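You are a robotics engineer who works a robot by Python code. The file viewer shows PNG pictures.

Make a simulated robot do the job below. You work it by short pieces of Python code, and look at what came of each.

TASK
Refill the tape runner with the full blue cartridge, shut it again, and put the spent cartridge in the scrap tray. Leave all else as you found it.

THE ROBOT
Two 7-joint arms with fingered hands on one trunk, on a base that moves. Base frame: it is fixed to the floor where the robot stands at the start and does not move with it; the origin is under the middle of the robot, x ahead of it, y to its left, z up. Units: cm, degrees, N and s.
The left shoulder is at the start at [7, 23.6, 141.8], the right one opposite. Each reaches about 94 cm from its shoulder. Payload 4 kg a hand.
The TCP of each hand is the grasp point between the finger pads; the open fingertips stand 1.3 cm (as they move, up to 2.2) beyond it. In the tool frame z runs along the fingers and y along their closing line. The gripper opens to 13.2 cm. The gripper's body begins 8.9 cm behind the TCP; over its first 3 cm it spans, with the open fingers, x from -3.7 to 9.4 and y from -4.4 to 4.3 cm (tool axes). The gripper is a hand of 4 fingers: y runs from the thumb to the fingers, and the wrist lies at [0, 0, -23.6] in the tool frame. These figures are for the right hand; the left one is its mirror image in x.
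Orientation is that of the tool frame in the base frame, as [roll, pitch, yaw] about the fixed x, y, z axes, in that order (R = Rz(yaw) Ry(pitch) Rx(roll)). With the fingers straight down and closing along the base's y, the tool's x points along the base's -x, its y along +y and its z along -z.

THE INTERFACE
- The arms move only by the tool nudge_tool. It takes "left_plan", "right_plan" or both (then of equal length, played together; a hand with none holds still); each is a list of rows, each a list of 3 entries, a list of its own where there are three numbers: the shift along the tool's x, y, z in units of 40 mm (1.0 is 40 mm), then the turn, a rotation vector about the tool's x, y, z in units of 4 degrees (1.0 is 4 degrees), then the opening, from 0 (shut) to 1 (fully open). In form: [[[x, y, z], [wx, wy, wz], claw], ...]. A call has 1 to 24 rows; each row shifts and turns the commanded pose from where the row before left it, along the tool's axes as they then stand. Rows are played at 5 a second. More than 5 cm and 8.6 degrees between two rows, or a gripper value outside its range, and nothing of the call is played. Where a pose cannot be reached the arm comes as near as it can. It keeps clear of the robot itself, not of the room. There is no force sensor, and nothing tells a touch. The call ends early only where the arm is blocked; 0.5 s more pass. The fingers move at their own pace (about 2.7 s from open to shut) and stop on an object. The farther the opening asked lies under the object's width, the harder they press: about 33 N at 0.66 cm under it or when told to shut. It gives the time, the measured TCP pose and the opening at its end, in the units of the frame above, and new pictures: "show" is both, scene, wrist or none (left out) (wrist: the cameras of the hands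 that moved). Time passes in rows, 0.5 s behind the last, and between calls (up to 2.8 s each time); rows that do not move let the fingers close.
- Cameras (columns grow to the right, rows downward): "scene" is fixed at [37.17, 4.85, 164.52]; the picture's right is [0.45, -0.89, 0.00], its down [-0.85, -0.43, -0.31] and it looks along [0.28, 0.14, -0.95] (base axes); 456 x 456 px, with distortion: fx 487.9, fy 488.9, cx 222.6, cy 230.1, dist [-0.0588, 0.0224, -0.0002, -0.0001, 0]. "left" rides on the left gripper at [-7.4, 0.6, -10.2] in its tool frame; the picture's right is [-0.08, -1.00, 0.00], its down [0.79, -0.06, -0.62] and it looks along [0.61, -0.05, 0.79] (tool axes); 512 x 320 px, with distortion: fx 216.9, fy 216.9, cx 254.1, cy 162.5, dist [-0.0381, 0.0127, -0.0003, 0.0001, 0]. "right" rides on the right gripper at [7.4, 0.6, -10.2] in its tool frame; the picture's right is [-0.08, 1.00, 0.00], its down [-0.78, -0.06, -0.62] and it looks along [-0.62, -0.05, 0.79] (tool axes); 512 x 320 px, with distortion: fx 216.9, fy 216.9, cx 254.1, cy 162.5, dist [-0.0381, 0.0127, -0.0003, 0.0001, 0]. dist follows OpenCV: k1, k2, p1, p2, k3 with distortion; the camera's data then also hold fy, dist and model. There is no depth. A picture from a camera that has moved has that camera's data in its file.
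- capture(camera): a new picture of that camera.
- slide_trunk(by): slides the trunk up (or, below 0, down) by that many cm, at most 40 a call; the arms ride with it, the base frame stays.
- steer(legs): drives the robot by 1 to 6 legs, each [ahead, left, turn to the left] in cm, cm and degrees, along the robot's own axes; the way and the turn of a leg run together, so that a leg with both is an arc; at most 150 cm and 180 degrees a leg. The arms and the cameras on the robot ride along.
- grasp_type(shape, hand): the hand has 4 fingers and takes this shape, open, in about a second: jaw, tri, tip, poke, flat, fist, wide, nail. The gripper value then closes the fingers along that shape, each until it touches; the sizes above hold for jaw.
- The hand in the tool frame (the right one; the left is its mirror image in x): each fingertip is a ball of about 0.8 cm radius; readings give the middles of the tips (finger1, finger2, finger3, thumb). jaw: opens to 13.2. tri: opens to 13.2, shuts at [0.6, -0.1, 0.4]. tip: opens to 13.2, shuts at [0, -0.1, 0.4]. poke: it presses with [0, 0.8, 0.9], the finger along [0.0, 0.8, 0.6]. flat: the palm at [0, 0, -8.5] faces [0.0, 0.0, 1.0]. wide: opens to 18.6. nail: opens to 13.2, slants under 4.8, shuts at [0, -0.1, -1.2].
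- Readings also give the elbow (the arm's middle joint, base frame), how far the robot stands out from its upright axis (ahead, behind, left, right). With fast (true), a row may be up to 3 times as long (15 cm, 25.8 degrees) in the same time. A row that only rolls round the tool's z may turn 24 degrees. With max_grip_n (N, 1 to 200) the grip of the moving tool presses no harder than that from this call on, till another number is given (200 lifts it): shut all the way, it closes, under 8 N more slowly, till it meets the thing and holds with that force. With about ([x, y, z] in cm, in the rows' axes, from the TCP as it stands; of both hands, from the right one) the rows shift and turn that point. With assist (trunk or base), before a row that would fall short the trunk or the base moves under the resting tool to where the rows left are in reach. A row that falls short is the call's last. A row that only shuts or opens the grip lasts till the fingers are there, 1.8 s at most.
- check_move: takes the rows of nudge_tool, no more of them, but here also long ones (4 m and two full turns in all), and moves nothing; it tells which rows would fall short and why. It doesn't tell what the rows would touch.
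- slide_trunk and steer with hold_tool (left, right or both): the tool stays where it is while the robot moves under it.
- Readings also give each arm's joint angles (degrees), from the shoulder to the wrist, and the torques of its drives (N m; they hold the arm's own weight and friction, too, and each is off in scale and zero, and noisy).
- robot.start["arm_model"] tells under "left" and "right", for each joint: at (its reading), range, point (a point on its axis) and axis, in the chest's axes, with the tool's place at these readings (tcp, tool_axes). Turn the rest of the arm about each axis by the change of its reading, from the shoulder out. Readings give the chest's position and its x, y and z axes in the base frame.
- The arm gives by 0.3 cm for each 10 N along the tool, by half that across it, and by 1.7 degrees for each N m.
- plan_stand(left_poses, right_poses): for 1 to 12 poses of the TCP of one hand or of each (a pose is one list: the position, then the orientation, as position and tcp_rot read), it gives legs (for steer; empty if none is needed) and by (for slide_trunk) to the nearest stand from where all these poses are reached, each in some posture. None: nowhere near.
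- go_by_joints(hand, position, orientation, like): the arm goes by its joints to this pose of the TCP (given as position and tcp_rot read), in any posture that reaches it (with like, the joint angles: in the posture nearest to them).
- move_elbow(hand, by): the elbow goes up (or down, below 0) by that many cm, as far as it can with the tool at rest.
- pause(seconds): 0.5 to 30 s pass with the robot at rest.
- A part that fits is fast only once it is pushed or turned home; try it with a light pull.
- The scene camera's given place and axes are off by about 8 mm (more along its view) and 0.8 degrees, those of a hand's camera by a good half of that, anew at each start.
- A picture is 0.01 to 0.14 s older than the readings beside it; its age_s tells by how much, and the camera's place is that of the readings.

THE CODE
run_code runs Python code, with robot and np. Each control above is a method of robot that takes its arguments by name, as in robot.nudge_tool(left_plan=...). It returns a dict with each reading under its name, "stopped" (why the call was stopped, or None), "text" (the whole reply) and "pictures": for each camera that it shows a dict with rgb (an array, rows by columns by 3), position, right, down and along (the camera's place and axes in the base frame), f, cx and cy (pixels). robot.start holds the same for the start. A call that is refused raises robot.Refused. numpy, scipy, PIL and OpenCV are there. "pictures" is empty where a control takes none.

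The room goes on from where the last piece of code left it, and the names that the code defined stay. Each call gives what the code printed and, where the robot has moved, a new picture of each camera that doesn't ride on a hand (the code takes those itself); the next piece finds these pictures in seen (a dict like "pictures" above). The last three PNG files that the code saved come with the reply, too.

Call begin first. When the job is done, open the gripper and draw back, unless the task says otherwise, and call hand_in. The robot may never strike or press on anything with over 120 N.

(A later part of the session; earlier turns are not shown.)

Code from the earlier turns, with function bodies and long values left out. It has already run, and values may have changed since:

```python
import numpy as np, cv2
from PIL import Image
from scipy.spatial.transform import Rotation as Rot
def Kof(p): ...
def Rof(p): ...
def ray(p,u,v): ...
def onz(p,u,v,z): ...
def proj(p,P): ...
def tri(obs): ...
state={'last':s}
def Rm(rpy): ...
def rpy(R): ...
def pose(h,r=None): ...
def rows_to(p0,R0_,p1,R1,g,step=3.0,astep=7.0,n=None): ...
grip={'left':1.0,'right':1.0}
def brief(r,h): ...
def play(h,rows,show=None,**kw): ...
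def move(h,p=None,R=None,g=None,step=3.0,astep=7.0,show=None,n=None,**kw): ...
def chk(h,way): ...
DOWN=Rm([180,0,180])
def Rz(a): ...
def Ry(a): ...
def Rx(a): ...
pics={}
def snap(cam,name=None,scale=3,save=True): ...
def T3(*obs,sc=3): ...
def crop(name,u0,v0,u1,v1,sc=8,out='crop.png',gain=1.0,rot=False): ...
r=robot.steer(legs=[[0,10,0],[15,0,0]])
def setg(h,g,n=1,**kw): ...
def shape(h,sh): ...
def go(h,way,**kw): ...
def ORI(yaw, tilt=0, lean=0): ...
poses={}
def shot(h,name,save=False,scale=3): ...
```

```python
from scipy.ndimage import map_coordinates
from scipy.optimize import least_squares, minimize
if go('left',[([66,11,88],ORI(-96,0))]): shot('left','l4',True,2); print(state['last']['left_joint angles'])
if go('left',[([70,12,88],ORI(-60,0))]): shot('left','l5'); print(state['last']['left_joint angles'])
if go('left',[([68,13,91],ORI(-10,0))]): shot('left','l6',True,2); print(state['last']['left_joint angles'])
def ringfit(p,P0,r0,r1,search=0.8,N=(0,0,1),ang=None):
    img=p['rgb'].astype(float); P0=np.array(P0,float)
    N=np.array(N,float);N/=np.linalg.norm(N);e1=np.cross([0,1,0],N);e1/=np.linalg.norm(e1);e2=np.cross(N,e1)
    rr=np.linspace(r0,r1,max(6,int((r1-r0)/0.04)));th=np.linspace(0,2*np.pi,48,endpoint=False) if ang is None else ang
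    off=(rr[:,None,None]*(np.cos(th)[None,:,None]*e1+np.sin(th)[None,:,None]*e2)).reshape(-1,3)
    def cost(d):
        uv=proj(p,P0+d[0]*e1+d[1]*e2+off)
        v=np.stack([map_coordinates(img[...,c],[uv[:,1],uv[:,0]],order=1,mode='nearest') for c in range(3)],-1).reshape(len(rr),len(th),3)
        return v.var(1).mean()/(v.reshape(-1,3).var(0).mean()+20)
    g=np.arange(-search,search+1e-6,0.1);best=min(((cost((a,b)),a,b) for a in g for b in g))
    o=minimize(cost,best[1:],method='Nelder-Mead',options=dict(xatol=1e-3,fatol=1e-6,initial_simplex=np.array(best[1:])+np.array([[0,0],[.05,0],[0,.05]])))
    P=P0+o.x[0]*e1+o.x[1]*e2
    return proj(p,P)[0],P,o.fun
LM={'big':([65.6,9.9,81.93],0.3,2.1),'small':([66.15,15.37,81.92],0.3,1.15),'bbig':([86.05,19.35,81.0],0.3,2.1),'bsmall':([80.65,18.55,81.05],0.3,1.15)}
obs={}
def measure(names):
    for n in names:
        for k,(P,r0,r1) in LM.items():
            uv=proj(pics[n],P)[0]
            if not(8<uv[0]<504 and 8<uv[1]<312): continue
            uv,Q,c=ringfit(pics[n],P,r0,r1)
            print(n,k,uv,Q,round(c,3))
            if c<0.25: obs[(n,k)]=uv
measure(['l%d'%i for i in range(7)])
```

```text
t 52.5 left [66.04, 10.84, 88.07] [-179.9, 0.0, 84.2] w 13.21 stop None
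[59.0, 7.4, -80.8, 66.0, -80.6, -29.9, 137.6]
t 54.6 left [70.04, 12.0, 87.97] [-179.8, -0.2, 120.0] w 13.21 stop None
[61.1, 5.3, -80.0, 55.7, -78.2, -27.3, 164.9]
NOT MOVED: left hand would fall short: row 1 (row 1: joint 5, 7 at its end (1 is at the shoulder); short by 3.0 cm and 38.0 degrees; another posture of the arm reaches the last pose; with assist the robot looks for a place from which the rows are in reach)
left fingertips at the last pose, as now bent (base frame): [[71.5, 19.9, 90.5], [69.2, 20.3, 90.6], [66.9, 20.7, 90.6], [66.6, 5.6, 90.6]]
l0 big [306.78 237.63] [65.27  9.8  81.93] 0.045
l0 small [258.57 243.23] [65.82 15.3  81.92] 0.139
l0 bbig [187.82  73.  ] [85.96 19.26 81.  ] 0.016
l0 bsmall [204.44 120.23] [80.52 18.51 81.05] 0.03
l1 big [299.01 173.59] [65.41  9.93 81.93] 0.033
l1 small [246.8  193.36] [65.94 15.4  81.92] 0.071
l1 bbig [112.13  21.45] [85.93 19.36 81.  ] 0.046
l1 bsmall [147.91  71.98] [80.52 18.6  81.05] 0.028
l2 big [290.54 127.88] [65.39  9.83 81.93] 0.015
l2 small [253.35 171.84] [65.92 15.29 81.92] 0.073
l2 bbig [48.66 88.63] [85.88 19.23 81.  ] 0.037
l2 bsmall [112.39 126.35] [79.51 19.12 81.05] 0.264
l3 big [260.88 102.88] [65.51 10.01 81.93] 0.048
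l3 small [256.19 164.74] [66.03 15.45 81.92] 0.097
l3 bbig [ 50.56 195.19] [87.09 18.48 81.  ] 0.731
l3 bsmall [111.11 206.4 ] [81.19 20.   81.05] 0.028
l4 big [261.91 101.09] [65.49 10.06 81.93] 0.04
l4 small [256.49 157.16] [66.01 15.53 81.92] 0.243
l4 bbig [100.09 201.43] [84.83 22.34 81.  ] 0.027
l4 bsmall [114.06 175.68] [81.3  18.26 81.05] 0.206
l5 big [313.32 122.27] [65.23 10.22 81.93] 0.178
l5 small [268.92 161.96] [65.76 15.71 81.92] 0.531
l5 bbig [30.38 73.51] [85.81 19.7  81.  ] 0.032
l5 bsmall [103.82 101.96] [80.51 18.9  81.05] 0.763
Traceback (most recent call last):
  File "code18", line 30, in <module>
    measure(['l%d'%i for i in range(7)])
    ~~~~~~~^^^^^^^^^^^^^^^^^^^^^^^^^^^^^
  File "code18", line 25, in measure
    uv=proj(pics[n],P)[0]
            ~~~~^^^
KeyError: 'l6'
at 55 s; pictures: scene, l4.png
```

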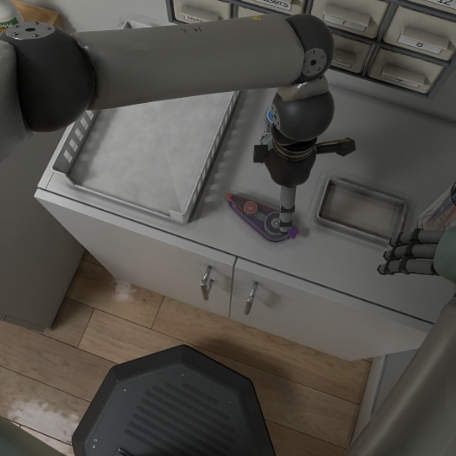

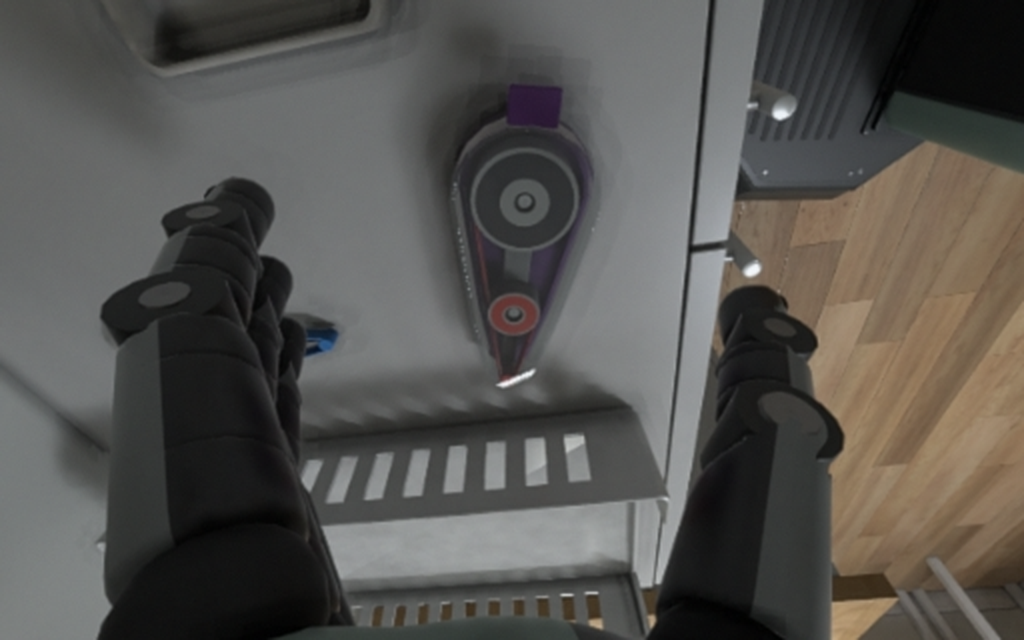

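```python
AM=robot.start['arm_model']
def FK(h,q,r=None,dz=0):
    r=r or state['last']; m=AM[h]
    R=np.eye(3);t=np.zeros(3);pts=[]
    for i in range(7):
        a=np.array(m['axis'][i],float);a/=np.linalg.norm(a);p=np.array(m['point'][i],float)
        pts.append(R@p+t)
        Ri=Rot.from_rotvec(a*np.radians(q[i]-m['at'][i])).as_matrix()
        t=R@(p-Ri@p)+t;R=R@Ri
    C=np.array(r['chest axes'],float).T;c=np.array(r['chest position'],float)+[0,0,dz]
    return C@(R@np.array(m['tcp'])+t)+c, C@R@np.array(m['tool_axes']).T, np.array(pts)@C.T+c
q=state['last']['left_joint angles'];p,R,pts=FK('left',q);print(p,rpy(R),pose('left')[0],state['last']['left_tcp_rot']);print(pts)
def IK(h,p,R,q0,dz=0,w=0.01):
    rg=np.array(AM[h]['range']);q0=np.clip(np.array(q0,float),rg[:,0]+1,rg[:,1]-1)
    def f(q):
        pp,RR,_=FK(h,q,dz=dz); return np.r_[pp-p,np.degrees(Rot.from_matrix(RR.T@R).as_rotvec())*0.5,w*(q-q0)]
    o=least_squares(f,q0,bounds=(rg[:,0],rg[:,1])); return o.x,float(np.linalg.norm(o.fun[:6]))
qn=[5,0,-15,95,0,-90,70]
for nm,P,O in [('runner',[65.5,10,82],ORI(-96,0)),('stage',[74.5,11,81],ORI(-96,0)),('tray',[75,-5,83],ORI(-83,0)),('bsmall',[80.6,18.6,81],ORI(8,20))]:
    for dz in (4,0,-6):
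        q,e=IK('left',np.array(P),O,qn,dz);print(nm,dz,q.round(0),round(e,2),FK('left',q,dz=dz)[2][3])
for k in [('l2','bsmall'),('l3','bsmall'),('l4','bbig'),('l4','bsmall')]: obs.pop(k,None)
print(obs.keys())
```

```text
[69.81 11.79 88.21] [179.99  -0.1  120.01] [70.04 12.   87.97] [-179.8, -0.2, 120.0]
[[ 22.06  26.02 141.79]
 [ 22.06  33.34 141.8 ]
 [ 31.13  34.32 136.78]
 [ 52.84  33.52 125.41]
 [ 72.38  14.29 118.83]
 [ 69.84  11.74 111.85]
 [ 69.83  11.75 106.35]]
runner 4 [ 19.  -7. -27.  61. -20. -81.  42.] 0.02 [ 35.98  28.04 114.27]
runner 0 [ 17.  -7. -24.  70. -22. -88.  41.] 0.01 [ 34.93  27.69 109.88]
runner -6 [ 16. -10. -21.  80. -22. -98.  39.] 0.01 [ 34.    26.39 103.78]
stage 4 [ 40. -13. -22.  25. -11. -66.  29.] 0.15 [ 45.79  24.45 121.84]
stage 0 [ 35. -11. -21.  41. -18. -77.  34.] 0.06 [ 43.88  25.93 115.63]
stage -6 [ 32. -11. -18.  56. -21. -89.  36.] 0.03 [ 42.41  25.99 108.45]
tray 4 [ 44. -23. -32.  20. -15. -61.  59.] 4.83 [ 45.63  18.3  124.96]
tray 0 [ 45. -23. -31.  23. -20. -67.  63.] 3.46 [ 46.3   18.34 121.71]
tray -6 [ 48. -23. -28.  28. -29. -75.  71.] 2.0 [ 47.24  18.46 116.81]
bsmall 4 [ 28. -11. -15.  42.  18. -52. 100.] 0.06 [ 40.87  26.03 117.36]
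bsmall 0 [ 25. -10. -17.  53.  21. -61.  98.] 0.03 [ 39.37  26.62 112.28]
bsmall -6 [ 24.  -7. -22.  66.  24. -72.  97.] 0.02 [ 38.81  28.02 105.68]
dict_keys([('l0', 'big'), ('l0', 'small'), ('l0', 'bbig'), ('l0', 'bsmall'), ('l1', 'big'), ('l1', 'small'), ('l1', 'bbig'), ('l1', 'bsmall'), ('l2', 'big'), ('l2', 'small'), ('l2', 'bbig'), ('l3', 'big'), ('l3', 'small'), ('l4', 'big'), ('l4', 'small'), ('l5', 'big'), ('l5', 'bbig')])
at 55 s; pictures: none, as the robot has not moved
```

```python
go('left',[([65,12,89],ORI(-96,0))])
r=robot.move_elbow(hand='left',by=-17); state['last']=r; print(r['text'])
```

```text
t 56.3 left [64.87, 12.08, 89.12] [179.7, -0.3, 83.7] w 13.21 stop None
time: 57.1
left_position: [64.83, 12.06, 89.1]
left_tcp_rot: [179.9, -0.1, 83.6]
left_gripper_width: 13.21
left_shape: jaw
left_fingertips: [[-2.21, 7.42, 0.64], [-0.02, 7.36, 0.49], [2.24, 7.37, 0.53], [0.02, -7.6, 0.39]]
left_joint angles: [59.3, 10.7, -81.6, 72.9, -82.2, -29.6, 141.5]
left_joint torques: [22.91, -3.75, 8.67, 3.22, 0.2, -0.37, 0.0]
left_elbow: [52.42, 37.23, 124.82]
left hand out of reach, approached as far as the arm can: row 1
right_position: [63.96, -14.92, 96.02]
right_tcp_rot: [179.9, -0.1, 179.9]
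right_gripper_width: 13.18
right_shape: jaw
right_fingertips: [[2.3, 7.36, 0.49], [0.03, 7.4, 0.47], [-2.39, 7.39, 0.49], [-0.08, -7.49, 0.37]]
right_joint angles: [8.0, -3.4, 6.9, 106.7, -10.3, -114.4, -86.7]
right_joint torques: [10.22, 0.83, 0.57, 7.97, -0.03, 0.14, 0.22]
right_elbow: [29.73, -11.7, 108.2]
trunk travel left (down, up): [-89.8, 4.2]
robot x, y, heading: [15.08, 10.3, -0.2]
stands out: [59.7, 28.8, 34.3, 33.8]
chest position: [15.41, 10.14, 141.81]
chest axes: [[1.0, 0.0011, -0.0033], [-0.0011, 1.0, 0.0003], [0.0033, -0.0003, 1.0]]
at 57 s; pictures: scene
```

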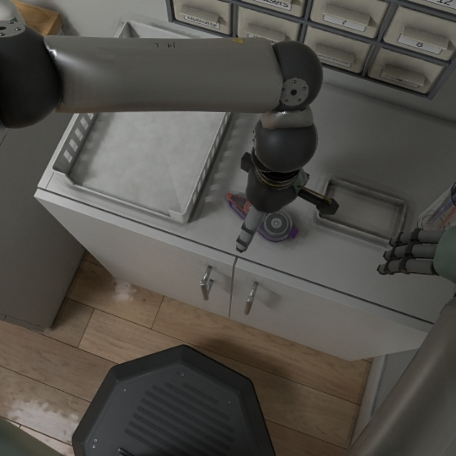

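```python
go('left',[([60,16,97],ORI(-96,0))])
q0=np.array(state['last']['left_joint angles']);print(q0)
Pt,Ot=np.array([62,20,95.]),ORI(-40,8)
q1,e=IK('left',Pt,Ot,qn);print(q1,e)
def simpath(h,q0,q1):
    for a in np.linspace(0,1,9):
        p,R,pts=FK(h,q0+(q1-q0)*a);print(p,R[:,2],'wrist',pts[5],'j5',pts[4],'elbow',pts[3])
simpath('left',q0,q1)
```

```text
t 58.5 left [60.02, 15.98, 96.89] [180.0, 0.0, 84.2] w 13.21 stop None
[ 76.8  20.8 -97.9 100.4 -79.7 -14.6 163.3]
[   1.8    -4.3   -14.69  109.96   -0.85 -105.51   65.36] 0.006024669841587981
[59.79 16.04 96.94] [ 0.  0. -1.] wrist [ 59.71  16.02 120.59] j5 [ 61.63  16.4  128.19] elbow [ 54.65  43.12 133.83]
[60.19  3.78 98.5 ] [ 0.13 -0.3  -0.95] wrist [ 57.23  10.76 120.89] j5 [ 59.66  13.76 127.73] elbow [ 53.55  41.25 128.97]
[ 61.71  -5.22 103.1 ] [ 0.26 -0.51 -0.82] wrist [ 55.54   6.93 122.41] j5 [ 58.19  12.23 127.56] elbow [ 51.61  39.45 124.31]
[ 64.94  -9.43 108.49] [ 0.42 -0.6  -0.68] wrist [ 55.03   4.86 124.5 ] j5 [ 57.27  11.84 127.31] elbow [ 48.88  37.74 119.98]
[ 69.25  -8.45 112.11] [ 0.57 -0.56 -0.6 ] wrist [ 55.76   4.78 126.32] j5 [ 56.82  12.55 126.6 ] elbow [ 45.42  36.11 116.12]
[ 72.87  -3.14 112.12] [ 0.66 -0.42 -0.63] wrist [ 57.39   6.69 127.03] j5 [ 56.54  14.26 125.12] elbow [ 41.31  34.56 112.84]
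[ 73.67   4.75 108.23] [ 0.61 -0.24 -0.75] wrist [ 59.2   10.47 126.02] j5 [ 56.04  16.84 122.71] elbow [ 36.66  33.08 110.24]
[ 70.1   13.08 101.75] [ 0.42 -0.11 -0.9 ] wrist [ 60.23  15.76 123.06] j5 [ 54.84  20.12 119.38] elbow [ 31.57  31.66 108.42]
[62. 20. 95.] [ 0.11 -0.09 -0.99] wrist [ 59.48  22.11 118.41] j5 [ 52.46  23.87 115.37] elbow [ 26.18  30.3  107.45]
at 59 s; pictures: scene
```

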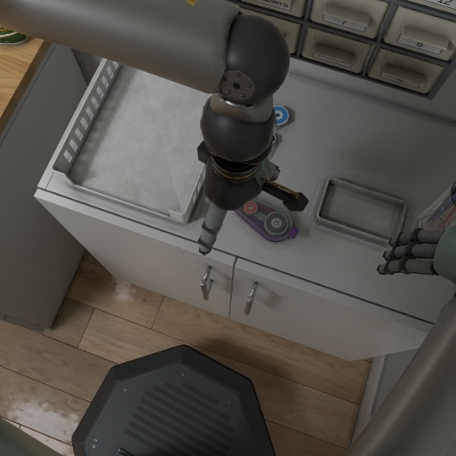

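```python
way=[]
for a in [0.25,0.5,0.75,1.0]:
    qi=q0+(q1-q0)*a; Pi=np.array([60,16,97])*(1-a)+Pt*a+np.array([0,0,3])*np.sin(np.pi*a)
    o=least_squares(lambda x:np.r_[FK('left',np.r_[x,qi[4:]])[0]-Pi,0.02*(x-qi[:4])],qi[:4])
    qq=np.r_[o.x,qi[4:]];p,R,pts=FK('left',qq);way.append((p,R,qq));print(qq.round(0),p,R[:,2],'wrist',pts[5],'elbow',pts[3])
```

```text
[ 59.  43. -83. 120. -60. -37. 139.] [60.52 16.98 98.6 ] [ 0.31 -0.31 -0.9 ] wrist [ 53.09  24.32 119.81] elbow [ 45.69  55.22 128.02]
[ 28.  46. -60. 127. -40. -60. 114.] [61.03 17.98 98.98] [ 0.56 -0.28 -0.78] wrist [ 47.89  24.52 117.52] elbow [ 35.52  56.7  119.46]
[ -0.  22. -33. 124. -21. -83.  90.] [61.52 18.98 97.61] [ 0.52 -0.08 -0.85] wrist [ 49.22  20.85 117.7 ] elbow [ 24.61  45.11 109.08]
[   2.   -4.  -15.  110.   -1. -106.   65.] [62. 20. 95.] [ 0.11 -0.09 -0.99] wrist [ 59.48  22.12 118.41] elbow [ 26.17  30.3  107.44]
at 59 s; pictures: none, as the robot has not moved
```

```python
way=[]
for a,Pi in [(0.25,[64,11,99]),(0.5,[67,10,100]),(0.75,[67,14,99]),(1.0,Pt)]:
    qi=q0+(q1-q0)*a
    o=least_squares(lambda x:np.r_[FK('left',np.r_[x,qi[4:]])[0]-Pi,0.02*(x-qi[:4])],qi[:4])
    qq=np.r_[o.x,qi[4:]];p,R,pts=FK('left',qq);way.append((p,R,qq));print(qq.round(0),p,R[:,2],'wrist',pts[5],'elbow',pts[3])
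for p,R,qq in way:
    try:
        r=robot.go_by_joints(hand='left',position=p.tolist(),orientation=rpy(R).tolist(),like=qq.tolist()); state['last']=r
        brief(r,'left');print(r['left_joint angles'],r['left_elbow'])
        if r['stopped']: break
    except robot.Refused as e:
        print('refused',e);break
```

```text
[ 59.  34. -81. 112. -60. -37. 139.] [64.01 10.99 98.99] [ 0.33 -0.35 -0.88] wrist [ 56.32  19.22 119.77] elbow [ 48.49  50.37 126.48]
[ 31.  31. -58. 115. -40. -60. 114.] [67.02  9.98 99.99] [ 0.57 -0.33 -0.75] wrist [ 53.53  17.87 117.73] elbow [ 39.49  49.37 116.12]
[  8.  14. -34. 115. -21. -83.  90.] [67.01 13.99 98.99] [ 0.53 -0.12 -0.84] wrist [ 54.42  16.82 118.8 ] elbow [ 29.56  40.15 108.48]
[   2.   -4.  -15.  110.   -1. -106.   65.] [62. 20. 95.] [ 0.11 -0.09 -0.99] wrist [ 59.48  22.12 118.41] elbow [ 26.17  30.3  107.44]
t 60.1 left [64.04, 11.03, 99.04] [156.7, 16.7, 76.5] w 13.21 stop None
[57.6, 33.6, -78.7, 112.2, -61.7, -37.9, 139.1] [48.2, 50.33, 125.89]
t 61.7 left [67.0, 10.02, 100.08] [144.3, 21.9, 87.2] w 13.21 stop None
[32.6, 31.6, -59.4, 115.1, -41.5, -60.1, 117.0] [40.31, 49.68, 116.48]
t 63.4 left [67.03, 14.11, 99.13] [154.9, 22.0, 115.8] w 13.21 stop None
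[8.3, 13.1, -32.6, 115.1, -26.9, -83.3, 94.2] [29.77, 40.04, 108.21]
t 64.7 left [61.95, 20.17, 94.99] [-179.6, 8.2, 140.2] w 13.21 stop None
[1.6, -4.2, -14.8, 110.7, 0.0, -105.9, 64.7] [25.68, 30.08, 107.17]
at 65 s; pictures: scene
```

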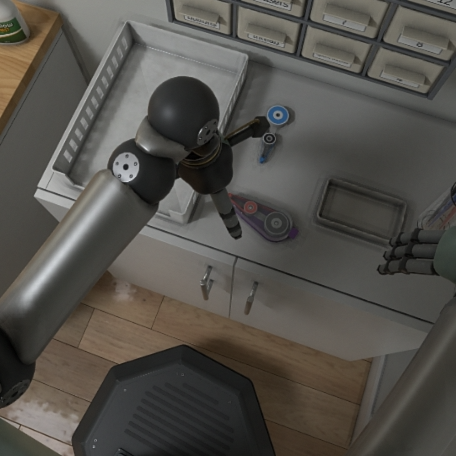

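```python
def J(h): print('   joints',state['last'][h+'_joint angles'],'elbow',state['last'][h+'_elbow'])
if go('left',[([70,13,90],ORI(-10,5))]): shot('left','l6'); J('left')
if go('left',[([78,15,89],ORI(0,28))]): shot('left','l7',True,2); J('left')
if go('left',[([70,12,89],ORI(-45,5)),([65.5,11,87],ORI(-96,0))]): shot('left','l8',True,2); J('left')
if go('left',[([66,16,94],ORI(-60,0)),([62,36,96],ORI(-20,5))]): J('left')
if go('right',[([66,0,94],ORI(0,0)),([70,11,90],ORI(10,0))]): shot('right','r0',True,2); J('right')
```

```text
t 66.4 left [70.11, 12.76, 90.05] [179.6, 5.0, 169.9] w 13.21 stop None
   joints [18.7, -6.2, -27.8, 81.3, 13.4, -96.1, 94.9] elbow [35.68, 28.49, 110.2]
t 67.7 left [77.87, 15.24, 89.03] [-180.0, 28.1, 179.6] w 13.21 stop None
   joints [16.9, -1.3, -32.0, 80.3, 20.5, -70.1, 101.6] elbow [34.72, 31.08, 109.47]
NOT MOVED: left hand would fall short: row 2 (row 2: the arm would meet the robot's body; short by 0.6 cm and 6.0 degrees; another posture of the arm reaches the last pose; with assist the robot looks for a place from which the rows are in reach)
left fingertips at the last pose, as now bent (base frame): [[72.7, 7.7, 86.3], [73.0, 10.0, 86.4], [73.2, 12.3, 86.3], [58.0, 11.5, 86.5]]
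t 70.3 left [66.13, 15.75, 93.82] [179.9, 0.1, 120.1] w 13.21 stop None
t 72.2 left [61.83, 35.97, 96.11] [-179.8, 4.9, 160.3] w 13.21 stop None
   joints [1.9, -1.5, 5.3, 113.8, 1.8, -111.1, 63.2] elbow [26.17, 33.02, 107.29]
NOT MOVED: right hand would fall short: row 2 (row 2: the arm would meet the robot's body; short by 2.1 cm and 2.0 degrees; another posture of the arm reaches the last pose; with assist the robot looks for a place from which the rows are in reach)
right fingertips at the last pose, as now bent (base frame): [[66.3, 18.0, 89.5], [68.6, 18.4, 89.5], [70.8, 18.8, 89.5], [71.2, 3.7, 89.6]]
at 72 s; pictures: scene, l7.png
```

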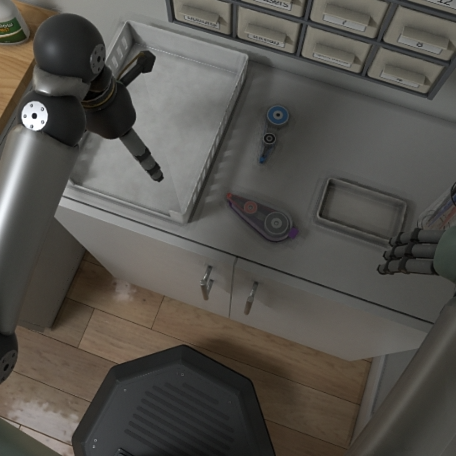

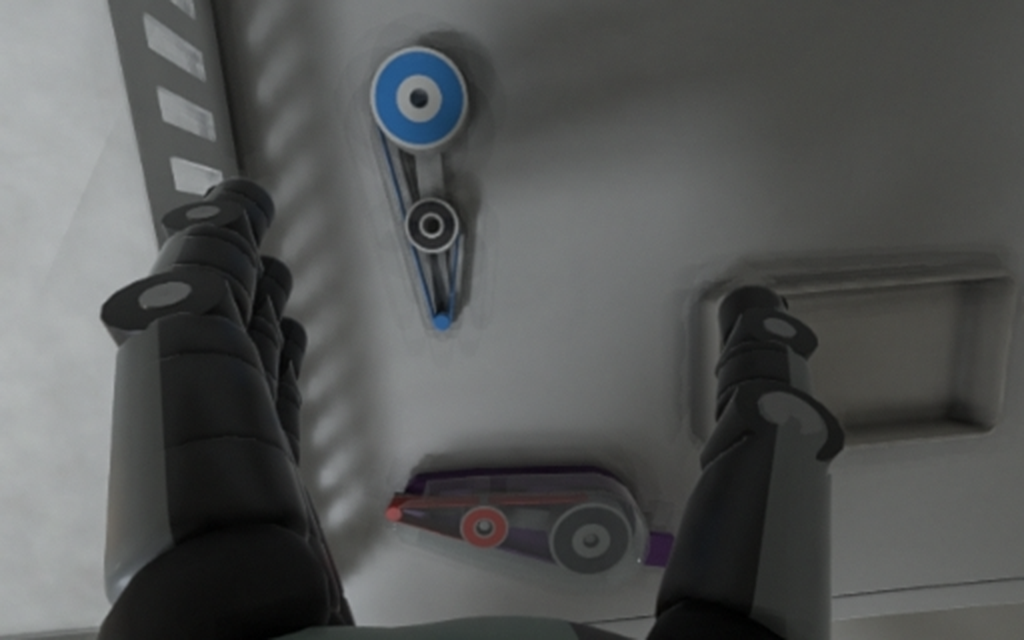

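```python
def tst(h,way):
    p0,R0_=pose(h);rows=[]
    for p,R in way:
        p=np.array(p,float); n=max(1,int(np.linalg.norm(p-p0)/6),int(np.degrees(Rot.from_matrix(R0_.T@R).magnitude())/20)); rows+=rows_to(p0,R0_,p,R,grip[h],n=n);p0,R0_=p,R
    c=robot.check_move(**{h+'_plan':rows}); print(len(rows),c['text'].split('\n')[0])
for yaw in (84,-96):
    tst('right',[([66,-2,93],ORI(yaw/2,0)),([65.5,10,90],ORI(yaw,0)),([65.5,10,82],ORI(yaw,0))])
tst('left',[([66,22,93],ORI(-50,0)),([65.5,10,90],ORI(-96,0)),([65.5,10,82],ORI(-96,0))])
for yaw in (84,-96):
  for dz in (4,0,-6):
    q,e=IK('right',np.array([65.5,10,82]),ORI(yaw,0),[15,-5,-25,80,0,-90,-30-yaw],dz);print(yaw,dz,q.round(0),round(e,2),FK('right',q,dz=dz)[2][3])
```

```text
5 right hand would fall short: row 4, 5 (row 4: the arm would meet the robot's body; short by 1.0 cm and 3.0 degrees; another posture of the arm reaches the last pose; with assist the robot looks for a place from which the rows are in reach)
5 right hand would fall short: row 5 (row 5: the arm would meet the robot's body; short by 5.7 cm and 0.0 degrees; another posture of the arm reaches the last pose; with assist the robot looks for a place from which the rows are in reach)
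5 left hand would fall short: row 5 (row 5: the arm would meet the robot's body; short by 7.0 cm and 0.0 degrees; another posture of the arm reaches the last pose; with assist the robot looks for a place from which the rows are in reach)
84 4 [  19.   -7.  -27.   61.  -14.  -81. -132.] 0.01 [ 35.59  -7.72 114.28]
84 0 [  17.   -8.  -25.   70.  -15.  -88. -132.] 0.01 [ 34.61  -7.58 109.9 ]
84 -6 [  16.   -9.  -23.   80.  -15.  -98. -135.] 0.01 [ 33.91  -6.76 103.8 ]
-96 4 [ 19.  -7. -27.  61. -14. -81.  48.] 0.01 [ 35.6   -7.71 114.29]
-96 0 [ 17.  -8. -25.  70. -15. -88.  48.] 0.01 [ 34.62  -7.57 109.91]
-96 -6 [ 16.  -9. -23.  80. -15. -98.  45.] 0.01 [ 33.92  -6.75 103.8 ]
at 72 s; pictures: scene
```

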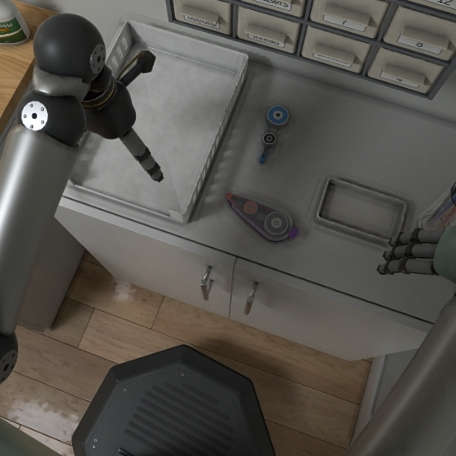

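```python
def IKsw(h,p,R,q2,q0,dz=0):
    rg=np.array(AM[h]['range'],float)
    def f(q):
        pp,RR,pts=FK(h,q,dz=dz); lat=abs(pts[3][1]-state['last']['chest position'][1])
        return np.r_[pp-p,np.degrees(Rot.from_matrix(RR.T@R).as_rotvec())*0.5,0.3*(lat-q2)]
    o=least_squares(f,np.clip(q0,rg[:,0]+1,rg[:,1]-1),bounds=(rg[:,0],rg[:,1])); return o.x,float(np.linalg.norm(o.fun))
for dx in (0,6):
 for dz in (4,-8):
  for z in (82,86,92):
    out=[]
    for lat in (19,22,26):
        best=None
        for q0_ in ([25,0,-40,70,-50,-70,70],[15,0,-30,95,40,-105,0],[45,5,-65,60,-65,-40,100]):
            q,e=IKsw('left',np.array([65.5+dx,10,z]),ORI(-96,0),lat,np.array(q0_,float),dz)
            if best is None or e<best[1]: best=(q,e)
        out.append('lat%d j4 %.0f j5 %.0f j6 %.0f e%.1f'%(lat,best[0][3],best[0][4],best[0][5],best[1]))
    print(dx,dz,z,' | '.join(out))
```

```text
0 4 82 lat19 j4 50 j5 -56 j6 -6 e0.0 | lat22 j4 46 j5 -65 j6 -46 e0.3 | lat26 j4 49 j5 -65 j6 -42 e1.3
0 4 86 lat19 j4 61 j5 -56 j6 -82 e0.0 | lat22 j4 53 j5 -74 j6 -52 e0.0 | lat26 j4 57 j5 -71 j6 -33 e0.9
0 4 92 lat19 j4 80 j5 18 j6 -98 e0.5 | lat22 j4 62 j5 -84 j6 -38 e0.5 | lat26 j4 67 j5 -77 j6 -25 e0.5
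0 -8 82 lat19 j4 81 j5 37 j6 -102 e0.4 | lat22 j4 66 j5 -84 j6 -31 e0.7 | lat26 j4 70 j5 -79 j6 -23 e0.3
0 -8 86 lat19 j4 85 j5 42 j6 -109 e0.0 | lat22 j4 80 j5 69 j6 -115 e0.6 | lat26 j4 75 j5 -82 j6 -19 e0.2
0 -8 92 lat19 j4 94 j5 14 j6 -115 e0.7 | lat22 j4 89 j5 -53 j6 12 e0.0 | lat26 j4 83 j5 -80 j6 -7 e0.0
6 4 82 lat19 j4 34 j5 -40 j6 -64 e0.6 | lat22 j4 35 j5 -43 j6 -63 e1.4 | lat26 j4 36 j5 -47 j6 -61 e2.5
6 4 86 lat19 j4 37 j5 -58 j6 -64 e0.2 | lat22 j4 38 j5 -61 j6 -60 e1.0 | lat26 j4 39 j5 -65 j6 -53 e2.1
6 4 92 lat19 j4 42 j5 -79 j6 -62 e0.0 | lat22 j4 47 j5 -75 j6 -23 e0.5 | lat26 j4 51 j5 -74 j6 -23 e1.5
6 -8 82 lat19 j4 44 j5 -84 j6 -61 e0.1 | lat22 j4 51 j5 -76 j6 -20 e0.3 | lat26 j4 54 j5 -76 j6 -20 e1.3
6 -8 86 lat19 j4 52 j5 -84 j6 -24 e0.7 | lat22 j4 57 j5 -79 j6 -15 e0.0 | lat26 j4 59 j5 -79 j6 -15 e1.1
6 -8 92 lat19 j4 76 j5 49 j6 -115 e0.4 | lat22 j4 63 j5 -84 j6 -10 e0.3 | lat26 j4 66 j5 -83 j6 -9 e0.8
at 72 s; pictures: none, as the robot has not moved
```

```python
go('right',[([66,-14,92],ORI(0,0))]); go('left',[([64,36,93],ORI(-20,5))])
r=robot.slide_trunk(by=4); state['last']=r; brief(r,'left');brief(r,'right');J('left');J('right'); print(r['chest position'])
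for yaw in (84,-96):
    tst('right',[([66,-5,94],ORI(0,0)),([66,-3,88],ORI(yaw/2,0)),([66,0,86],ORI(yaw,0)),([65.5,10,86],ORI(yaw,0)),([65.5,10,82],ORI(yaw,0))])
tst('left',[([70,22,92],ORI(-50,0)),([70,14,88],ORI(-96,0)),([65.5,10,86],ORI(-96,0)),([65.5,10,82],ORI(-96,0))])
```

```text
t 73.2 right [65.89, -14.07, 92.08] [179.9, 0.1, -179.7] w 13.18 stop None
t 74.0 left [64.22, 36.21, 92.97] [-179.9, 4.9, 160.2] w 13.21 stop None
t 75.1 left [64.12, 36.03, 96.95] [179.9, 4.8, 160.1] w 13.21 stop None
t 75.1 right [65.95, -13.99, 95.99] [179.9, 0.1, -179.7] w 13.18 stop None
   joints [3.7, -1.2, 5.0, 106.6, 1.9, -105.6, 63.3] elbow [27.29, 33.06, 111.67]
   joints [9.0, -2.3, 4.7, 98.9, -9.3, -107.6, -85.7] elbow [30.57, -12.58, 111.79]
[15.42, 10.23, 145.52]
7 every row is in reach
7 right hand would fall short: row 6 (row 6: the arm would meet the robot's body; short by 1.9 cm and 0.0 degrees; another posture of the arm reaches the last pose; with assist the robot looks for a place from which the rows are in reach)
6 every row is in reach
at 75 s; pictures: scene
```

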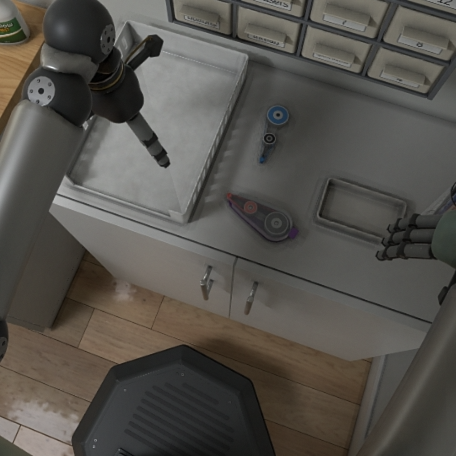

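```python
if go('right',[([66,-3,92],ORI(0,0)),([69,5,88],ORI(10,0))]): shot('right','r0',True,2); J('right')
if go('right',[([69,10,87],ORI(10,0))]): shot('right','r1'); J('right')
if go('right',[([66,10,87],ORI(45,0))]): shot('right','r2',True,2); J('right')
if go('right',[([65.5,10,86],ORI(84,0))]): shot('right','r3',True,2); J('right')
```

```text
t 76.2 right [66.03, -2.98, 91.93] [-179.9, -0.1, 179.8] w 13.18 stop None
t 77.6 right [68.95, 5.08, 88.15] [-179.7, 0.1, -169.9] w 13.18 stop None
   joints [17.8, -6.4, -19.1, 73.1, -9.0, -91.7, -70.8] elbow [35.45, -8.55, 113.94]
t 78.7 right [69.15, 10.1, 87.01] [179.9, -0.2, -170.1] w 13.18 stop None
   joints [21.7, -9.2, -23.0, 64.4, -13.5, -87.7, -61.7] elbow [37.43, -6.8, 115.48]
t 80.4 right [65.81, 9.83, 86.96] [-179.9, 0.2, -134.9] w 13.18 stop None
   joints [18.0, -7.2, -22.6, 70.3, -31.9, -89.2, -79.5] elbow [35.41, -7.91, 114.08]
t 82.1 right [65.61, 10.05, 85.96] [179.9, 0.1, -96.1] w 13.18 stop None
   joints [22.1, -5.8, -23.5, 64.4, -50.5, -85.1, -99.6] elbow [37.63, -8.54, 115.0]
at 82 s; pictures: scene, r0.png, r2.png, r3.png
```

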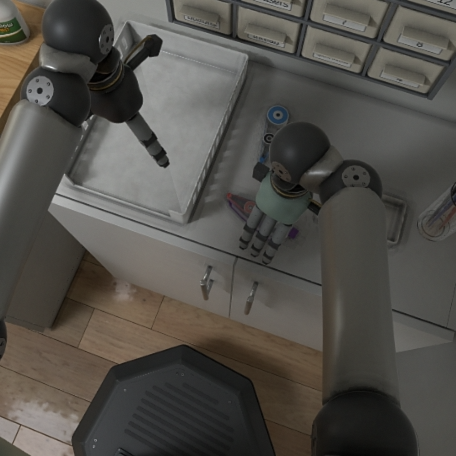

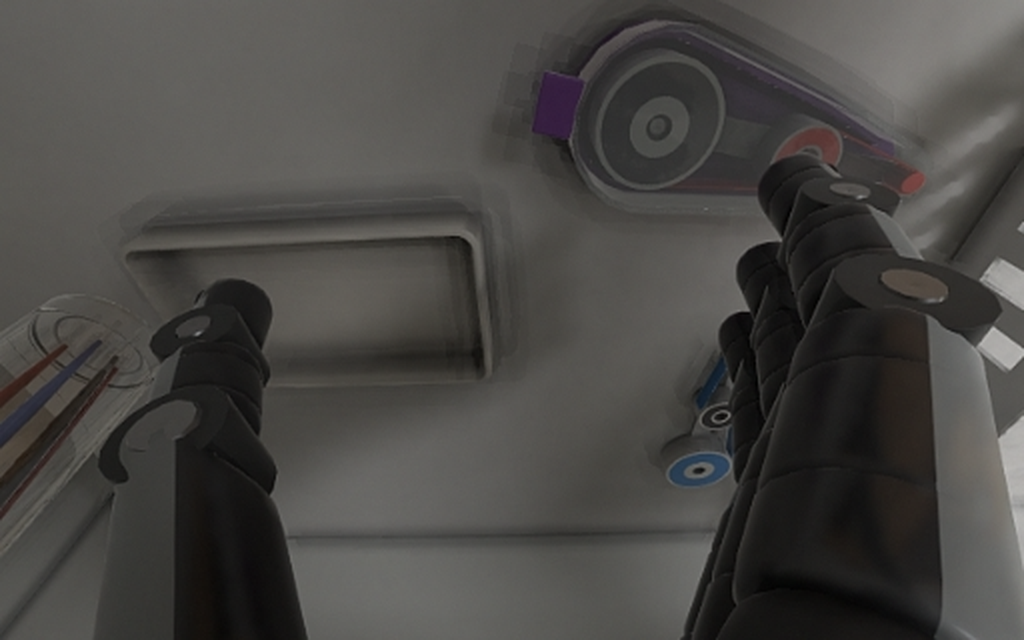

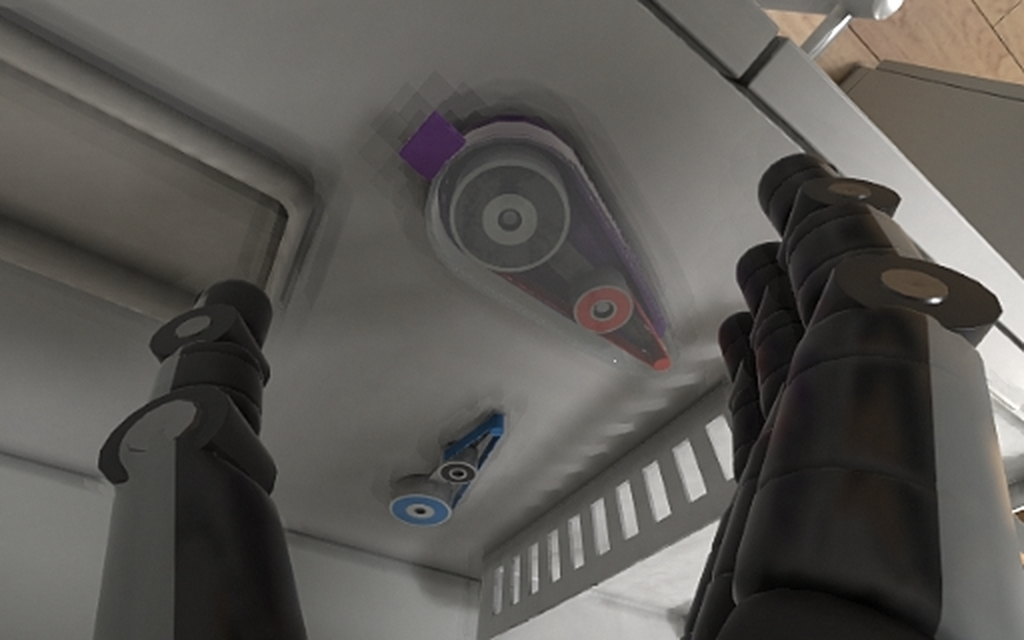

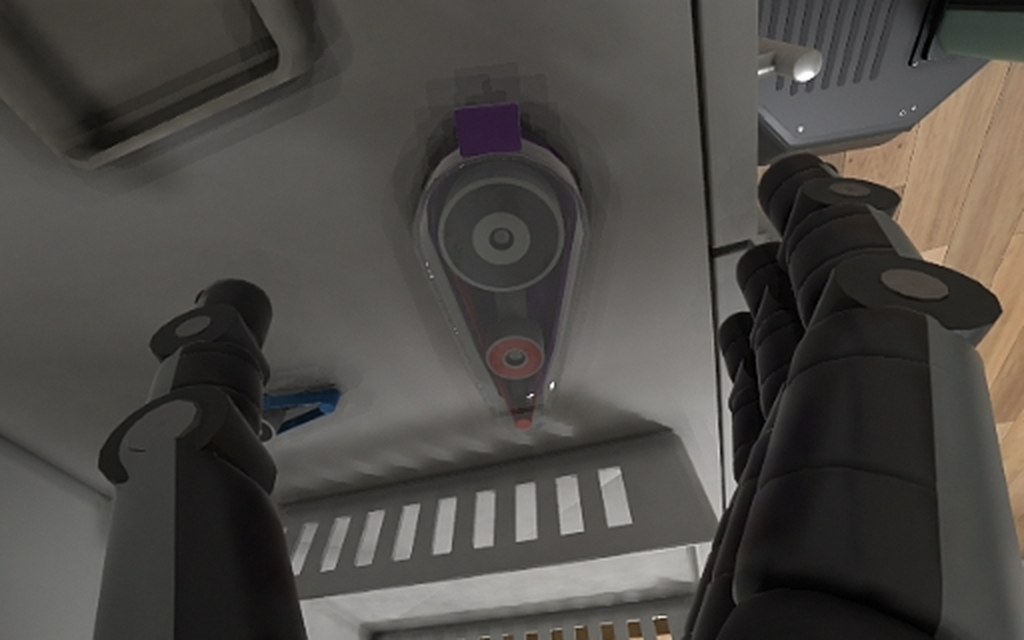

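```python
def addobs(n,ks):
    for k in ks:
        P,r0,r1=LM[k]; uv,Q,c=ringfit(pics[n],P,0.45,r1,search=0.7); print(n,k,uv,Q,round(c,3)); obs[(n,k)]=uv
addobs('l6',['big','small','bbig','bsmall']);addobs('l7',['big','small','bbig','bsmall'])
addobs('r0',['big','bbig']);addobs('r1',['big','small','bbig','bsmall']);addobs('r2',['big','small','bbig','bsmall']);addobs('r3',['big','small'])
def corr(p,c):
    R=Rof(p); U,_,Vt=np.linalg.svd(R); R=U@Vt
    R2=R@Rot.from_rotvec(np.radians(c[3:6])).as_matrix()
    q=dict(p);q['position']=np.array(p['position'])+R@c[:3];q['right'],q['down'],q['along']=R2.T;return q
keys=['big','small','bbig','bsmall']
def BA(obs):
    names=sorted({n for n,k in obs})
    def unpack(x): return {'left':x[:6],'right':x[6:12]},x[12:24].reshape(4,3),x[24:].reshape(-1,6)
    def f(x,pr=False):
        C,Pp,E=unpack(x);res=[]
        cp={n:corr(pics[n],C[poses[n][0]]+E[i]) for i,n in enumerate(names)}
        for (n,k),uv in obs.items():
            e=proj(cp[n],Pp[keys.index(k)])[0]-uv;res+=list(e/0.3)
            if pr: print(n,k,e)
        for h in C: res+=list(C[h][:3]/0.3)+list(C[h][3:]/0.4)
        res+=list((E[:,:3]/0.06).ravel())+list((E[:,3:]/0.12).ravel())
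        return np.array(res)
    x0=np.r_[np.zeros(12),np.array([LM[k][0] for k in keys]).ravel(),np.zeros(6*len(names))]
    o=least_squares(f,x0,loss='soft_l1');f(o.x,True)
    C,Pp,E=unpack(o.x);sd=np.sqrt(np.diag(np.linalg.inv(o.jac.T@o.jac)))
    print(C,'\n',Pp,'\nsd',sd[:24]);print(dict(zip(names,E.round(2).tolist())))
    return C,Pp
CAL,PL=BA(obs)
```

```text
l6 big [287.91 151.83] [65.18  9.92 81.93] 0.025
l6 small [233.54 151.98] [65.7  15.42 81.92] 0.089
l6 bbig [110.67  -2.06] [79.3  22.75 81.  ] 0.601
l6 bsmall [140.44 -16.42] [79.86 20.19 81.05] 0.53
l7 big [295.11 270.06] [65.27  9.86 81.93] 0.014
l7 small [241.74 263.64] [65.81 15.34 81.92] 0.041
l7 bbig [209.02  48.83] [85.9  19.31 81.  ] 0.157
l7 bsmall [215.23 112.19] [80.47 18.56 81.05] 0.083
r0 big [329.07  63.56] [64.94  9.91 81.93] 0.076
r0 bbig [348.97 234.91] [86.56 19.95 81.  ] 0.069
r1 big [253.46  57.57] [64.86  9.76 81.93] 0.013
r1 small [337.84  74.89] [65.37 15.6  81.92] 0.183
r1 bbig [313.91 240.45] [86.5  19.89 81.  ] 0.062
r1 bsmall [320.28 212.62] [80.74 19.05 81.05] 0.059
r2 big [254.38 109.75] [65.56  9.63 81.93] 0.055
r2 small [301.23 154.79] [66.07 15.43 81.92] 0.146
r2 bbig [209.54 255.12] [87.08 19.61 81.  ] 0.075
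r2 bsmall [228.49 236.37] [81.34 18.79 81.05] 0.138
r3 big [250.27 119.22] [65.81  9.71 81.93] 0.09
r3 small [257.15 178.89] [66.33 15.5  81.92] 0.226
l0 big [-0.02 -0.03]
l0 small [-0.03 -0.16]
l0 bbig [0.11 0.41]
l0 bsmall [-0.17 -0.09]
l1 big [0.09 0.03]
l1 small [-0.01 -0.06]
l1 bbig [0.12 0.11]
l1 bsmall [-0.2  -0.18]
l2 big [-0.02 -0.06]
l2 small [-0.08  0.  ]
l2 bbig [0.02 0.09]
l3 big [-0.03 -0.18]
l3 small [0.08 0.17]
l4 big [-0.06  0.12]
l4 small [ 0.09 -0.02]
l5 big [ 0.06 -0.08]
l5 bbig [0.   0.03]
l6 big [-3.34 -0.23]
l6 small [0.07 2.53]
l6 bbig [  -0.02 -106.77]
l6 bsmall [14.89 10.54]
l7 big [0.08 0.2 ]
l7 small [ 0.   -0.13]
l7 bbig [-0.01  0.32]
l7 bsmall [-0.17 -0.33]
r0 big [0.06 0.03]
r0 bbig [ 0.01 -0.08]
r1 big [ 0.03 -0.03]
r1 small [-0.11  0.09]
r1 bbig [-0.    0.02]
r1 bsmall [-0.02 -0.01]
r2 big [-0.02 -0.09]
r2 small [ 0.06 -0.05]
r2 bbig [0.04 0.12]
r2 bsmall [-0.1  -0.01]
r3 big [0.04 0.04]
r3 small [ 0.01 -0.01]
{'left': array([ 0.19,  0.28, -0.32,  0.25, -0.39, -0.17]), 'right': array([ 0.43,  0.22,  0.81, -0.46, -0.3 , -0.01])} 
 [[65.43  9.98 82.71]
 [65.93 15.33 82.67]
 [85.54 19.27 81.87]
 [80.3  18.55 81.79]] 
sd [0.11 0.15 0.17 0.34 0.27 0.24 0.1  0.15 0.17 0.31 0.26 0.25 0.06 0.06 0.19 0.06 0.05 0.19 0.16 0.1  0.22 0.12 0.08 0.21]
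{'l0': [-0.04, -0.0, 0.11, -0.0, -0.04, -0.02], 'l1': [0.01, -0.04, -0.01, 0.03, 0.03, 0.01], 'l2': [-0.04, 0.02, 0.02, -0.03, -0.02, -0.06], 'l3': [0.03, -0.01, -0.02, 0.01, 0.04, -0.01], 'l4': [0.01, 0.08, 0.02, -0.07, 0.02, -0.01], 'l5': [0.03, -0.03, -0.01, 0.04, 0.05, -0.02], 'l6': [0.07, -0.0, -1.28, 0.17, -0.06, 3.37], 'l7': [-0.06, 0.02, -0.0, -0.07, -0.03, -0.03], 'r0': [0.06, -0.0, 0.0, 0.03, 0.04, 0.0], 'r1': [-0.19, 0.04, 0.04, -0.06, -0.1, 0.01], 'r2': [-0.0, -0.07, -0.04, 0.01, -0.01, -0.01], 'r3': [0.03, 0.02, 0.01, -0.02, 0.03, 0.0]}
at 82 s; pictures: none, as the robot has not moved
```

```python
obs.pop(('l6','bbig'));obs.pop(('l6','bsmall'))
for n in ['a1','a2','a3']: poses[n]=('left',)
for n in ['b1','b2']: poses[n]=('right',)
addobs('a1',['big','small','bbig','bsmall']);addobs('a2',['big','small','bbig','bsmall']);addobs('a3',['big','small'])
addobs('b1',['big','small'])
def px(u,v,sc=3): return np.array([(u+.5)/sc-.5,(v+.5)/sc-.5])
obs[('b1','bbig')]=px(911,568);obs[('b1','bsmall')]=px(910,544)
# b2 from the 7x crop (rotated)
obs[('b2','big')]=np.array([370-949/7-.5,165-159/7-.5]);obs[('b2','small')]=np.array([370-481/7-.5,165-178/7-.5])
print(obs[('b2','big')],px(705,426),obs[('b1','big')],355-968/8-.5,175-197/8-.5)
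def BA(obs):
    names=sorted({n for n,k in obs})
    def unpack(x): return {'left':x[:6],'right':x[6:12]},x[12:24].reshape(4,3),x[24:27],x[27:].reshape(-1,6)
    def f(x,pr=False):
        C,Pp,B,E=unpack(x);res=[]
        cp={n:corr(pics[n],C[poses[n][0]]+E[i]) for i,n in enumerate(names)}
        for (n,k),uv in obs.items():
            P=Pp[keys.index(k)]
            if n[0] in 'ab' and len(n)==2: P=Rz(B[2])@(P-[70,12,0])+[70+B[0],12+B[1],0]
            e=proj(cp[n],P)[0]-uv;res+=list(e/0.3)
            if pr and np.abs(e).max()>0.4: print(n,k,e)
        for h in C: res+=list(C[h][:3]/0.3)+list(C[h][3:]/0.4)
        res+=list(B/0.5)
        res+=list((E[:,:3]/0.06).ravel())+list((E[:,3:]/0.12).ravel())
        return np.array(res)
    x0=np.r_[np.zeros(12),np.array([LM[k][0] for k in keys]).ravel(),np.zeros(3+6*len(names))]
    o=least_squares(f,x0,loss='soft_l1');f(o.x,True)
    C,Pp,B,E=unpack(o.x);sd=np.sqrt(np.diag(np.linalg.inv(o.jac.T@o.jac)))
    print(C,'\n',Pp,B,'\nsd',sd[:24]);print(dict(zip(names,E.round(2).tolist())))
    return C,Pp
CAL,PL=BA(obs)
print(np.linalg.norm(PL[0]-PL[1]),np.linalg.norm(PL[2]-PL[3]))
```

```text
a1 big [254.98 170.42] [65.54  9.97 81.93] 0.008
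a1 small [212.64 164.03] [66.06 15.43 81.92] 0.033
a1 bbig [192.92  12.9 ] [86.08 19.4  81.  ] 0.048
a1 bsmall [195.89  52.94] [80.65 18.64 81.05] 0.018
a2 big [252.98 225.27] [65.6   9.97 81.93] 0.009
a2 small [210.54 218.93] [66.13 15.39 81.92] 0.036
a2 bbig [191.13  63.03] [86.02 19.31 81.  ] 0.011
a2 bsmall [193.99 104.38] [80.64 18.56 81.05] 0.03
a3 big [250.31 160.68] [65.73  9.96 81.93] 0.006
a3 small [193.13 151.43] [66.27 15.39 81.92] 0.024
b1 big [233.32 149.86] [65.54  9.56 81.93] 0.077
b1 small [291.14 148.13] [66.03 15.27 81.92] 0.255
[233.93 141.79] [234.67 141.67] [233.32 149.86] 233.5 149.875
{'left': array([ 0.09,  0.14, -0.22,  0.14, -0.29, -0.15]), 'right': array([ 0.38,  0.12,  0.97, -0.5 , -0.18,  0.11])} 
 [[65.47  9.99 82.43]
 [65.98 15.37 82.41]
 [85.75 19.34 81.56]
 [80.41 18.59 81.55]] [ 0.07  0.01 -0.02] 
sd [0.09 0.11 0.14 0.25 0.22 0.21 0.08 0.12 0.13 0.28 0.23 0.21 0.05 0.05 0.13 0.04 0.05 0.13 0.12 0.08 0.18 0.08 0.06 0.16]
{'a1': [0.02, -0.04, 0.05, 0.02, 0.06, 0.05], 'a2': [0.01, 0.02, -0.07, -0.02, -0.0, 0.0], 'a3': [-0.02, 0.07, -0.01, -0.07, -0.03, -0.02], 'b1': [0.01, 0.04, -0.0, -0.11, 0.07, -0.0], 'b2': [0.0, 0.01, 0.02, -0.01, 0.0, -0.01], 'l0': [-0.04, -0.01, 0.12, 0.03, -0.06, -0.02], 'l1': [0.02, -0.02, -0.01, 0.04, 0.01, 0.02], 'l2': [-0.04, 0.05, 0.0, -0.06, -0.05, -0.05], 'l3': [0.04, 0.01, -0.02, -0.02, 0.05, -0.0], 'l4': [0.03, 0.06, 0.01, -0.06, 0.04, -0.0], 'l5': [0.03, -0.07, -0.05, 0.09, 0.01, 0.02], 'l6': [-0.0, -0.04, 0.01, 0.06, -0.01, 0.01], 'l7': [-0.03, -0.01, 0.01, 0.02, -0.03, -0.02], 'r0': [0.05, -0.01, 0.01, 0.08, 0.01, 0.01], 'r1': [-0.16, 0.04, 0.06, -0.02, -0.13, 0.01], 'r2': [-0.0, -0.09, -0.06, 0.02, -0.02, -0.0], 'r3': [0.02, -0.01, -0.01, 0.0, 0.02, 0.0]}
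5.4121138721235065 5.393908678445553
at 82 s; pictures: none, as the robot has not moved
```

```python
def cp(n): return corr(pics[n],CAL[poses[n][0]])
def overlay(n,P3=[],balls=[],sc=3,out=None,gain=1.5,box=None,lines=[],p=None):
    p=p or cp(n);im=cv2.resize(np.clip(p['rgb']*gain,0,255).astype(np.uint8),None,fx=sc,fy=sc,interpolation=cv2.INTER_CUBIC)
    def pt(uv): return tuple(np.round(((uv+.5)*sc-.5)*16).astype(int))
    for P in P3: cv2.circle(im,pt(proj(p,P)[0]),32,(255,255,0),-1,cv2.LINE_AA,4)
    L=list(lines)
    for P,rad in balls:
        d=P-p['position'];d/=np.linalg.norm(d);a=np.cross(d,[0,0,1.]);a/=np.linalg.norm(a);b=np.cross(d,a);t=np.linspace(0,2*np.pi,40)[:,None]
        L.append(P+rad*(np.cos(t)*a+np.sin(t)*b))
    for l in L:
        uv=proj(p,l); cv2.polylines(im,[np.array([pt(x) for x in uv],np.int32)],False,(0,255,0),1,cv2.LINE_AA,4)
    if box: im=im[box[1]*sc:box[3]*sc,box[0]*sc:box[2]*sc]
    Image.fromarray(im).save(out or n+'_o.png')
tips=np.array([[2.3,7.4,0.5],[0,7.4,0.5],[-2.3,7.4,0.5],[0,-7.55,0.4]])
for n in ['l4','r3']:
    _,P,R=poses[n]; overlay(n,balls=[(P+R@t,0.8) for t in tips],P3=list(PL),gain=2)
```

```text
at 82 s; pictures: l4_o.png, r3_o.png
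```

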